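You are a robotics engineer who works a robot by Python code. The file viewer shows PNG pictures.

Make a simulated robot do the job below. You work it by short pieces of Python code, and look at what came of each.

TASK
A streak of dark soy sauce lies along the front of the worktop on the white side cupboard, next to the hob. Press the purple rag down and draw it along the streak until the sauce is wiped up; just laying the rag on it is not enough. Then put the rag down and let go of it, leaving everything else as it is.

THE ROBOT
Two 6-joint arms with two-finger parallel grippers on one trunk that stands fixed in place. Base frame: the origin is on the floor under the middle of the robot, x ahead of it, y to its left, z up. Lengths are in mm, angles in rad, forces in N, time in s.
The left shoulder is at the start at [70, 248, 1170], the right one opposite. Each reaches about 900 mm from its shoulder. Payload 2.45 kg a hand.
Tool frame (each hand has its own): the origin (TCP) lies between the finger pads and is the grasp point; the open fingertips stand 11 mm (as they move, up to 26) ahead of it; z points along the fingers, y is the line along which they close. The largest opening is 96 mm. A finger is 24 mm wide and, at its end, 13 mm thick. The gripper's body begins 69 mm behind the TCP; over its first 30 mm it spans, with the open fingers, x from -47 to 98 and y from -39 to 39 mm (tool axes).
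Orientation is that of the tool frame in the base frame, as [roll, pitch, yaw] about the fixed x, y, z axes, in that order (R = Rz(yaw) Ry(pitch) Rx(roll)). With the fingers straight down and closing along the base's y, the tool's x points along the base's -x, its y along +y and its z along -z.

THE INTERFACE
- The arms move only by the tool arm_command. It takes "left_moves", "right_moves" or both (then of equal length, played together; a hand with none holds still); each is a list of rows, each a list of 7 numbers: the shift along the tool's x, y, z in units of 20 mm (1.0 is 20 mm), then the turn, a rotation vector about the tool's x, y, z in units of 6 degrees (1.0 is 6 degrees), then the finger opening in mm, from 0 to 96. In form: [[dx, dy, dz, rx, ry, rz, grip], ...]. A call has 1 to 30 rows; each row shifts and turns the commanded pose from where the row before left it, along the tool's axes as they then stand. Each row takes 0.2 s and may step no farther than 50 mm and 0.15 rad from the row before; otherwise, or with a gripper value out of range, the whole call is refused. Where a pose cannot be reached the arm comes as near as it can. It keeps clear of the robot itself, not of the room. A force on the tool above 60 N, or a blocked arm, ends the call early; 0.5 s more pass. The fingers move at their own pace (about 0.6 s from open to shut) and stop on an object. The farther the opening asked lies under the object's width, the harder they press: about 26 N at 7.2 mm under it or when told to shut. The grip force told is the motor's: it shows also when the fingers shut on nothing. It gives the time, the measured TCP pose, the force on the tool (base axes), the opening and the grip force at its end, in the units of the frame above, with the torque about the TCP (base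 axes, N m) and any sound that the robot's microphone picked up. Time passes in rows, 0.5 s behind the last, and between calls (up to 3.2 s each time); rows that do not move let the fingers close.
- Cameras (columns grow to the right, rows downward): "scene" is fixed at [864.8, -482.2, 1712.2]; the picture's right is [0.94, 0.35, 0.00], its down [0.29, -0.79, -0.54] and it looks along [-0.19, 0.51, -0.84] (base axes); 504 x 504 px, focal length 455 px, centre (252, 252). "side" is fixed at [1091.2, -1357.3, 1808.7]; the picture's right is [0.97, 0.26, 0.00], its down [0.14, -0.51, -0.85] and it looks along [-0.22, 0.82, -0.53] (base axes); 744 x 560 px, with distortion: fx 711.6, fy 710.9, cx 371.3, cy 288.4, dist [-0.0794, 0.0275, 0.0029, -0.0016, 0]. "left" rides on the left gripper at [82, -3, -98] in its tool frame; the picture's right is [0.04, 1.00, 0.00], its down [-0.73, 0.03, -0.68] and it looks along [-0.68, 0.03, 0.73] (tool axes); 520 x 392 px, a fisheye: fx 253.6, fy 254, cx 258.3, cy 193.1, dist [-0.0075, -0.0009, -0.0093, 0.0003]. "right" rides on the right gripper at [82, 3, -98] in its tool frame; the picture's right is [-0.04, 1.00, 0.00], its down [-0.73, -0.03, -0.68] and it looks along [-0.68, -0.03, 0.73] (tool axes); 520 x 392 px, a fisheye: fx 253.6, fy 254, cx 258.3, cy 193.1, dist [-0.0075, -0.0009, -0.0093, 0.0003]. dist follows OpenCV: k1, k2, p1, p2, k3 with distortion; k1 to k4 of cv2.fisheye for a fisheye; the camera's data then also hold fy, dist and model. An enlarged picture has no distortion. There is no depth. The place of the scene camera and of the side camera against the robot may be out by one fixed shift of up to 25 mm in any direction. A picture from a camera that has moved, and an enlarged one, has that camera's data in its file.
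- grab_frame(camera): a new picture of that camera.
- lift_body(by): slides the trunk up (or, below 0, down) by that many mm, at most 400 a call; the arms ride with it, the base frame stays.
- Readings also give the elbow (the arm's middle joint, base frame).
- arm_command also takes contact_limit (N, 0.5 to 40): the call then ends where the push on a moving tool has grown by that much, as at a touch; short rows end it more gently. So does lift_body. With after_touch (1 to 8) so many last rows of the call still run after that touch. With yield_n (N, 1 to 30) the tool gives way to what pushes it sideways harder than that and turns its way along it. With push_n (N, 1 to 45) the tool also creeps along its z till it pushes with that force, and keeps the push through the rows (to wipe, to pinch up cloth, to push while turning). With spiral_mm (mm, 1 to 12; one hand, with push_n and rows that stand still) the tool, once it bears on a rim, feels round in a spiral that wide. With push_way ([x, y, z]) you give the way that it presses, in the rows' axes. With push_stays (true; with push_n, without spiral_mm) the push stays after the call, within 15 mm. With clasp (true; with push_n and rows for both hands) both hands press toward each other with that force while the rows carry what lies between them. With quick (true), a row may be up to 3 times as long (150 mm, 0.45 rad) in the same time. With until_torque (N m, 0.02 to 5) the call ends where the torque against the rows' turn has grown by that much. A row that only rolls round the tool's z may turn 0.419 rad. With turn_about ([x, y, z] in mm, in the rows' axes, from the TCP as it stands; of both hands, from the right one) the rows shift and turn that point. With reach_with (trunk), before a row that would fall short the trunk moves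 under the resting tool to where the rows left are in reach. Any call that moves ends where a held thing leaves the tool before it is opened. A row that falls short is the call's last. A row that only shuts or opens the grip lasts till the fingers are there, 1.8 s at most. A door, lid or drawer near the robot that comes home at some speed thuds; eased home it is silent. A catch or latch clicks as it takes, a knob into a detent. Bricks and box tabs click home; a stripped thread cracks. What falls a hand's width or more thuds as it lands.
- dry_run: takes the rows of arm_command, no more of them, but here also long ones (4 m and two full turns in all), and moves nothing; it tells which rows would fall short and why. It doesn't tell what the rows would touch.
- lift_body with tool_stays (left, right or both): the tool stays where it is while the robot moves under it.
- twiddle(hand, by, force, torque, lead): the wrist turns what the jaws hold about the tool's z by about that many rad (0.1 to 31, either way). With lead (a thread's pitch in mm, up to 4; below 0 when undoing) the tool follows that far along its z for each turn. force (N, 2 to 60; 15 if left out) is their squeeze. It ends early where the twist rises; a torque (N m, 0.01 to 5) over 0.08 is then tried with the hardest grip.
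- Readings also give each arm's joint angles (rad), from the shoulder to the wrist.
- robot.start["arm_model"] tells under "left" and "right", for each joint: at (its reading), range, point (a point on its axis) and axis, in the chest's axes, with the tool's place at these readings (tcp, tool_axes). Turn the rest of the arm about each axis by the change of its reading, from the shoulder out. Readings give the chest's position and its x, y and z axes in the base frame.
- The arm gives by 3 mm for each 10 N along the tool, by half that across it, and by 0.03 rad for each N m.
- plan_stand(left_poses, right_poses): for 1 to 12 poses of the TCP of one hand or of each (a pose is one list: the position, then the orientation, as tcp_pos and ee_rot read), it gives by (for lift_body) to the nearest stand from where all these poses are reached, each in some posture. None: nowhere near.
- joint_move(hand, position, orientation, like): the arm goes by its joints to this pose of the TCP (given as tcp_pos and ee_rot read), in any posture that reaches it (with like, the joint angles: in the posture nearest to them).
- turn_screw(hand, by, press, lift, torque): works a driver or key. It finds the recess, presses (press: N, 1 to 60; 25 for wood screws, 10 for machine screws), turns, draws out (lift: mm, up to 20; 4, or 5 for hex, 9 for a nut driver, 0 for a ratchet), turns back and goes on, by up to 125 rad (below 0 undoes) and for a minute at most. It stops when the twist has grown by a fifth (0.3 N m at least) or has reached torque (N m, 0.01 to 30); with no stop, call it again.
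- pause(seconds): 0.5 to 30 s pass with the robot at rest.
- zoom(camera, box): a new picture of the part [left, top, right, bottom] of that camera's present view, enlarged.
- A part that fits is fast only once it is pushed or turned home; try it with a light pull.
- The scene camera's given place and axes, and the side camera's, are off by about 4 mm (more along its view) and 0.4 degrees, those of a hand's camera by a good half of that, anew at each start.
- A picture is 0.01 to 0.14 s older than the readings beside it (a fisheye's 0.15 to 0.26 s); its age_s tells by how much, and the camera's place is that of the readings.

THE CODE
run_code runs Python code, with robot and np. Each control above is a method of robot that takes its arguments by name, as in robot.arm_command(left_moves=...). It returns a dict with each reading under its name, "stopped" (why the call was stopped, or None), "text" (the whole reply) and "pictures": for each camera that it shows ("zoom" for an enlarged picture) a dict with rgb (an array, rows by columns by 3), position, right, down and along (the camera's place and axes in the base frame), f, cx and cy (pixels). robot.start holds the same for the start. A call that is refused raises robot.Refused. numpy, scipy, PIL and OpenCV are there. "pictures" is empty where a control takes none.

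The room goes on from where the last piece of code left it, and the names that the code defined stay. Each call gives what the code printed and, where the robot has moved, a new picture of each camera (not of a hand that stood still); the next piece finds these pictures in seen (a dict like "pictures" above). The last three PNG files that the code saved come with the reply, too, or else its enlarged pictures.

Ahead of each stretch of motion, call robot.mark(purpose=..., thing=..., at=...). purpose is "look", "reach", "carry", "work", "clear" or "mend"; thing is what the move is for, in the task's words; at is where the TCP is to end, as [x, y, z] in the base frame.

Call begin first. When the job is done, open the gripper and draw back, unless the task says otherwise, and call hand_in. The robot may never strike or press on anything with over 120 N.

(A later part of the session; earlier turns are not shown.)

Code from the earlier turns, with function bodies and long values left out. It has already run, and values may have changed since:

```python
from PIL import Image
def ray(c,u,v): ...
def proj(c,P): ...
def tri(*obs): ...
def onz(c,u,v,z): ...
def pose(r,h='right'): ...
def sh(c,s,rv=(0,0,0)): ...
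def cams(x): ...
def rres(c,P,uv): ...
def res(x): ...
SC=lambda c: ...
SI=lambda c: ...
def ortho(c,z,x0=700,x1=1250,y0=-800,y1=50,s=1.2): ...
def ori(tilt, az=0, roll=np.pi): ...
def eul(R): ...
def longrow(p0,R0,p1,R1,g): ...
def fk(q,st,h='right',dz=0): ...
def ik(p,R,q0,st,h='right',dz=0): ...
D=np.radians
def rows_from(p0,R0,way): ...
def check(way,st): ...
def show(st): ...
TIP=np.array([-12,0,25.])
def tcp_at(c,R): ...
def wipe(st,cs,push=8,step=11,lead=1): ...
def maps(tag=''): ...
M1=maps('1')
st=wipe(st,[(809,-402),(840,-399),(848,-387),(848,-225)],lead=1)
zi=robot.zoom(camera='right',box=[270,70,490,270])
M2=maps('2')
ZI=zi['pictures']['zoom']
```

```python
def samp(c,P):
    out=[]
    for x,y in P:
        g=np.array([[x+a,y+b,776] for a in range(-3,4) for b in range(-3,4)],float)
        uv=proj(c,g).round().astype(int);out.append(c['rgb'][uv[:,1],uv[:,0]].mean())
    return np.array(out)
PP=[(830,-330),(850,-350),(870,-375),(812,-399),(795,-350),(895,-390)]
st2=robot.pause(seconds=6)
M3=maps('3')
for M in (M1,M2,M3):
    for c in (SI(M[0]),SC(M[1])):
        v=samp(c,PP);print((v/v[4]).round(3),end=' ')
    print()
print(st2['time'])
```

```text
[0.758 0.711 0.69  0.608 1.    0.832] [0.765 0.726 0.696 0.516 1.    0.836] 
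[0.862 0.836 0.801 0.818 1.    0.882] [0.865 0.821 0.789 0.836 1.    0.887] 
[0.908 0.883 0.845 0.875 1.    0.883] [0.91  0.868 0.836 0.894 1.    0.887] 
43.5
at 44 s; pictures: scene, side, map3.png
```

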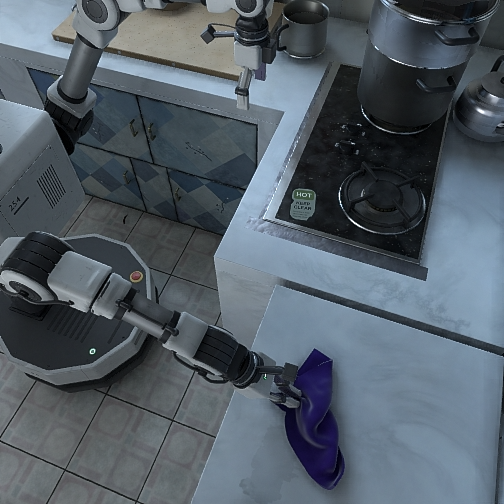

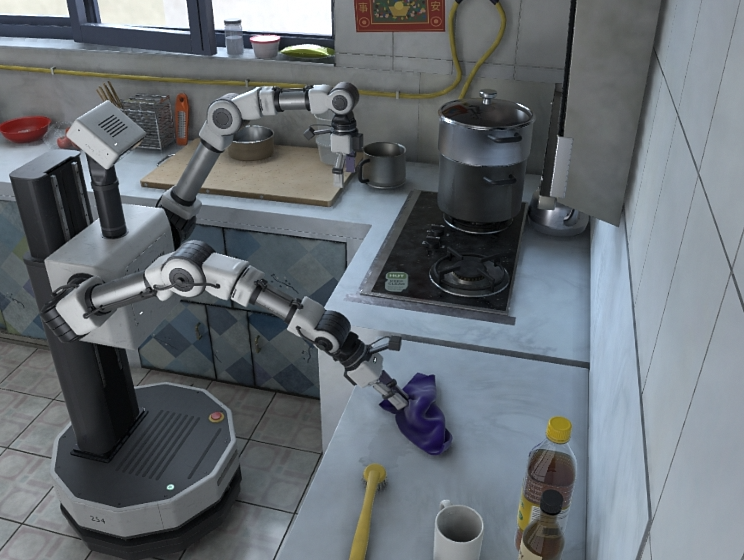

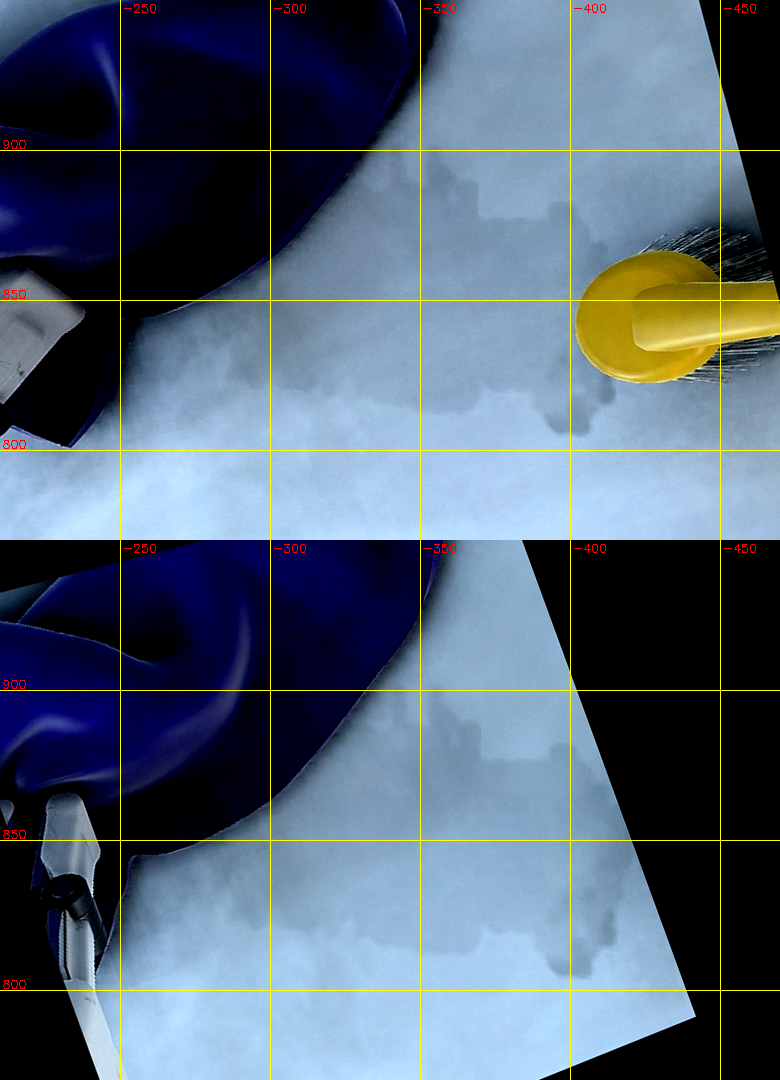

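```python
p0,R0=pose(st2);c0=p0+R0@TIP
N=8;way=[];c1=np.array([905,-175,782.5])
for i in range(1,N+1):
    s=i/N;e=0.4*s+0.6*(3*s*s-2*s**3)
    R=ori(D(42+8*e),D(7+6*e),np.pi)
    c=c0+(c1-c0)*e+[0,0,10*np.sin(np.pi*s)**0.7 if i<N else 0]
    way.append((tcp_at(c,R),R,0))
check(way,st2)
rows=rows_from(p0,R0,way)
t=robot.dry_run(right_moves=rows)['text'];print(t)
if t.startswith('every'):
    robot.mark(purpose='carry',thing='purple rag',at=[float(v) for v in way[-1][0]])
    st=robot.arm_command(right_moves=rows);show(st)
    M4=maps('4')
```

```text
[ 844. -223.  810.] [ 2.102 -0.012  0.     0.933  0.203 -0.437  2.873] 0.0
[ 851. -217.  813.] [ 2.087 -0.018  0.     0.899  0.22  -0.442  2.856] 0.0
[ 859. -210.  815.] [ 2.066 -0.025  0.     0.855  0.242 -0.446  2.834] 0.0
[ 867. -202.  816.] [ 2.038 -0.033  0.     0.803  0.266 -0.451  2.811] 0.0
[ 876. -194.  816.] [ 2.007 -0.04   0.     0.746  0.287 -0.457  2.789] 0.0
[ 883. -187.  815.] [ 1.973 -0.046  0.     0.688  0.305 -0.464  2.771] 0.0
[ 890. -181.  813.] [ 1.942 -0.05   0.     0.635  0.318 -0.471  2.758] 0.0
[ 894. -178.  808.] [ 1.916 -0.053  0.     0.601  0.328 -0.471  2.747] 0.0
every row is in reach
time: 45.6
right_tcp_pos: [893.9, -176.0, 805.6]
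right_ee_rot: [-3.141, -0.875, 0.227]
right_contact_force: [-0.6, 0.2, 2.4]
right_moment: [0.01, -0.01, -0.09]
right_opening: 7.3
right_grasp_force: 15.9
right_joint angles: [1.957, -0.054, 0.0, 0.686, 0.372, -0.422, 2.702]
right_elbow: [429.4, -228.0, 1003.5]
right joints allow a turn about the tool's z of: [0.175, -5.585]
trunk travel left (down, up): [-376.0, 464.0]
chest position: [5.0, 0.3, 892.5]
chest axes: [[1.0, -0.0001, -0.0041], [0.0001, 1.0, -0.0003], [0.0041, 0.0003, 1.0]]
at 46 s; pictures: scene, right, side, map4.png
```

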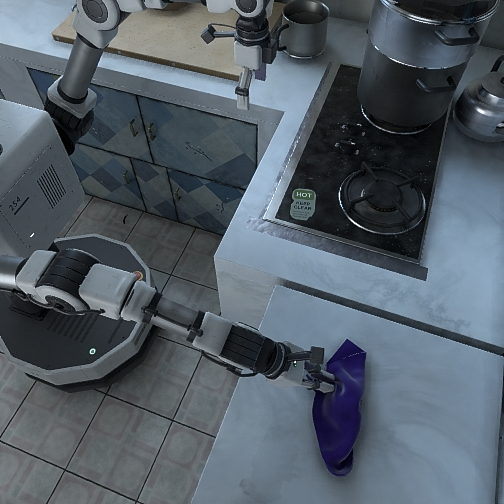

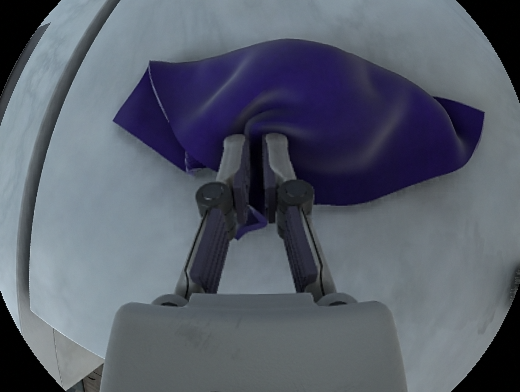

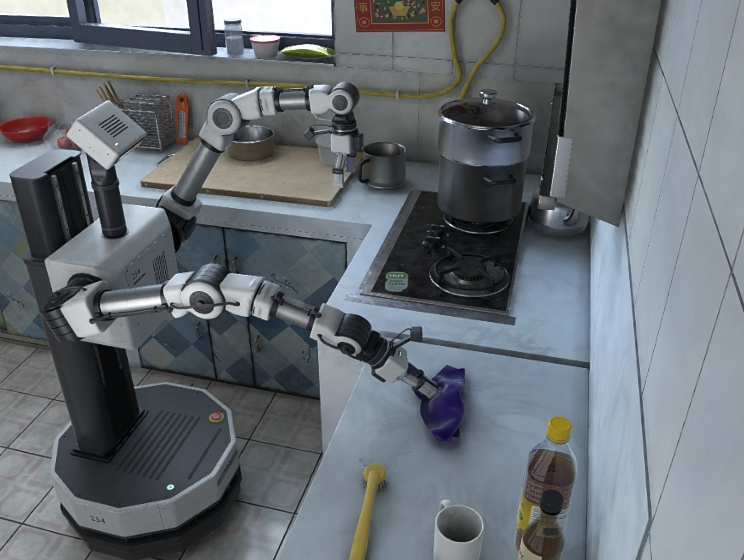

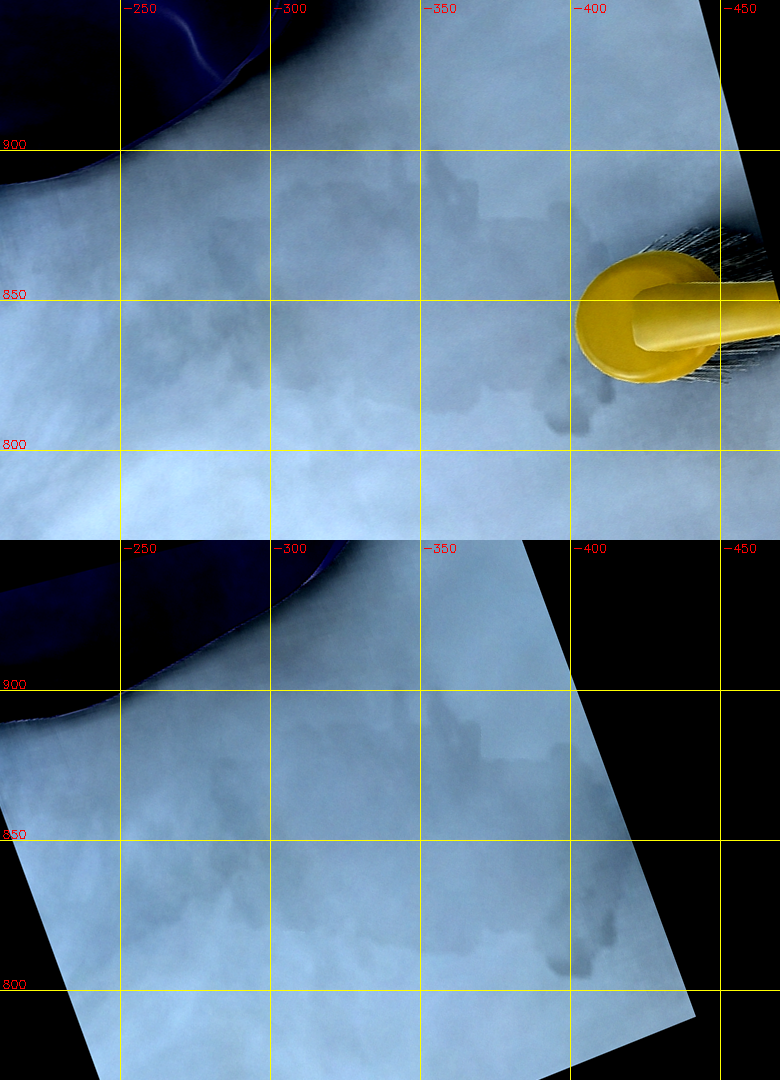

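```python
p0,R0=pose(st)
way=[(p0+[0,0,1],R0,25),(p0+[-1,0,3],R0,40),(p0+[-3,0,8],R0,50)]
for i,(d,g) in enumerate((([-9,-1,20],60),([-19,-3,38],75),([-33,-6,60],90),([-49,-10,84],96),([-65,-14,106],96),([-79,-17,124],96),([-89,-19,136],96),([-94,-20,142],96))):
    way.append((p0+d,ori(D(50-15*d[2]/142),D(13),np.pi),g))
check(way[3:],st)
rows=rows_from(p0,R0,way)
t=robot.dry_run(right_moves=rows)['text'];print(t)
if t.startswith('every'):
    robot.mark(purpose='clear',thing='purple rag',at=[float(v) for v in way[-1][0]])
    st=robot.arm_command(right_moves=rows);show(st)
    za=robot.zoom(camera='side',box=[330,350,590,560])
    zb=robot.zoom(camera='scene',box=[210,320,400,504])
```

```text
[ 885. -177.  826.] [ 1.977 -0.058  0.     0.66   0.302 -0.505  2.775] 0.0
[ 875. -179.  844.] [ 2.026 -0.057  0.     0.691  0.276 -0.554  2.8  ] 0.0
[ 861. -182.  866.] [ 2.088 -0.055  0.     0.731  0.25  -0.614  2.824] 0.0
[ 845. -186.  890.] [ 2.15  -0.051  0.     0.764  0.225 -0.686  2.845] 0.0
[ 829. -190.  912.] [ 2.205 -0.047  0.     0.79   0.205 -0.755  2.861] 0.0
[ 815. -193.  930.] [ 2.25  -0.045  0.     0.809  0.19  -0.812  2.873] 0.0
[ 805. -195.  942.] [ 2.28  -0.043  0.     0.822  0.181 -0.851  2.879] 0.0
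[ 800. -196.  948.] [ 2.295 -0.042  0.     0.828  0.176 -0.871  2.883] 0.0
every row is in reach
time: 48.4
right_tcp_pos: [802.8, -196.3, 947.4]
right_ee_rot: [3.139, -0.608, 0.231]
right_contact_force: [-1.2, 0.2, 0.8]
right_moment: [0.0, -0.01, -0.02]
right_opening: 95.9
right_grasp_force: 0.1
right_joint angles: [2.306, -0.042, 0.0, 0.829, 0.176, -0.878, 2.878]
right_elbow: [369.3, -229.7, 1116.2]
right joints allow a turn about the tool's z of: [0.0, -5.76]
trunk travel left (down, up): [-376.0, 464.0]
chest position: [5.3, 0.3, 892.4]
chest axes: [[1.0, 0.0, -0.0043], [0.0, 1.0, -0.0003], [0.0043, 0.0003, 1.0]]
at 48 s; pictures: scene, right, side, 138_zoom.png, 139_zoom.png
```

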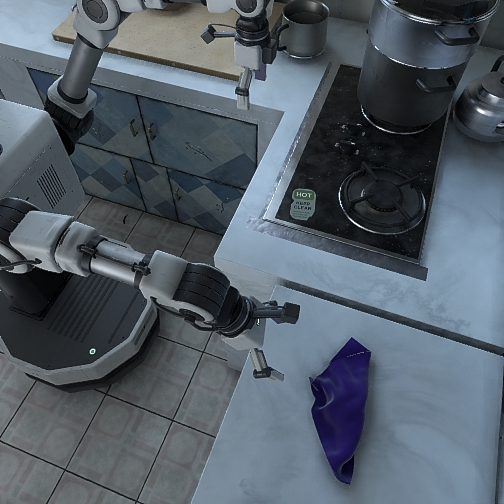

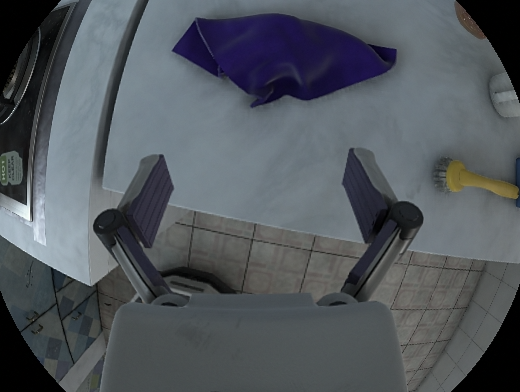

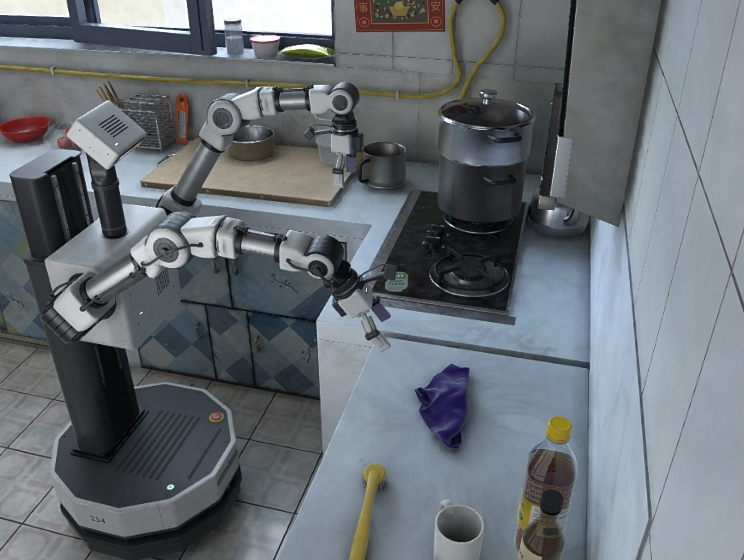

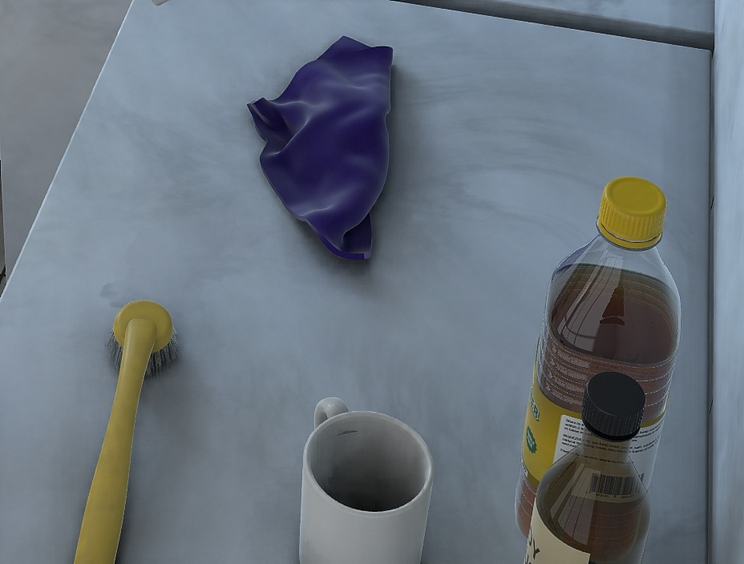

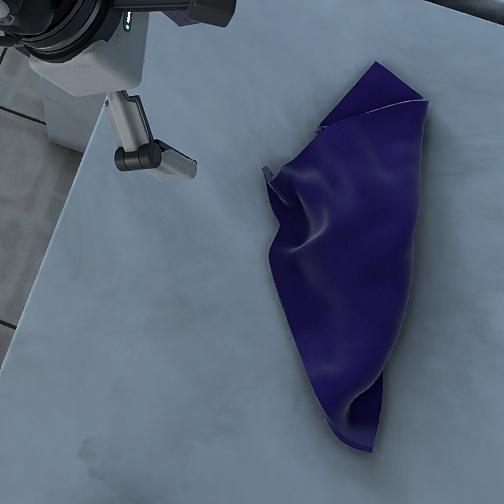

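```python
zi=robot.zoom(camera='right',box=[375,120,485,220])
```

```text
at 48 s; pictures: 141_zoom.png
```

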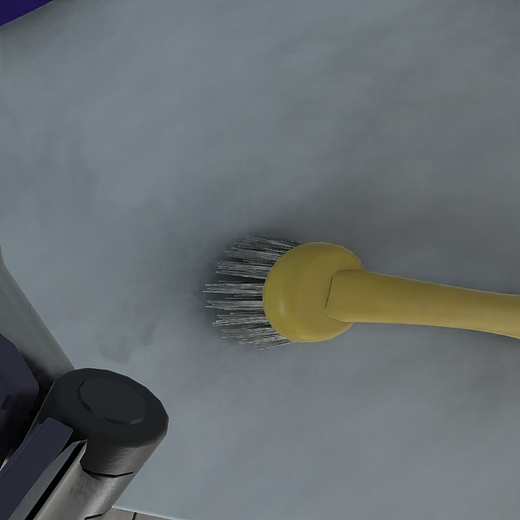

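Request:
hand_in()

```text
Handed in.
```

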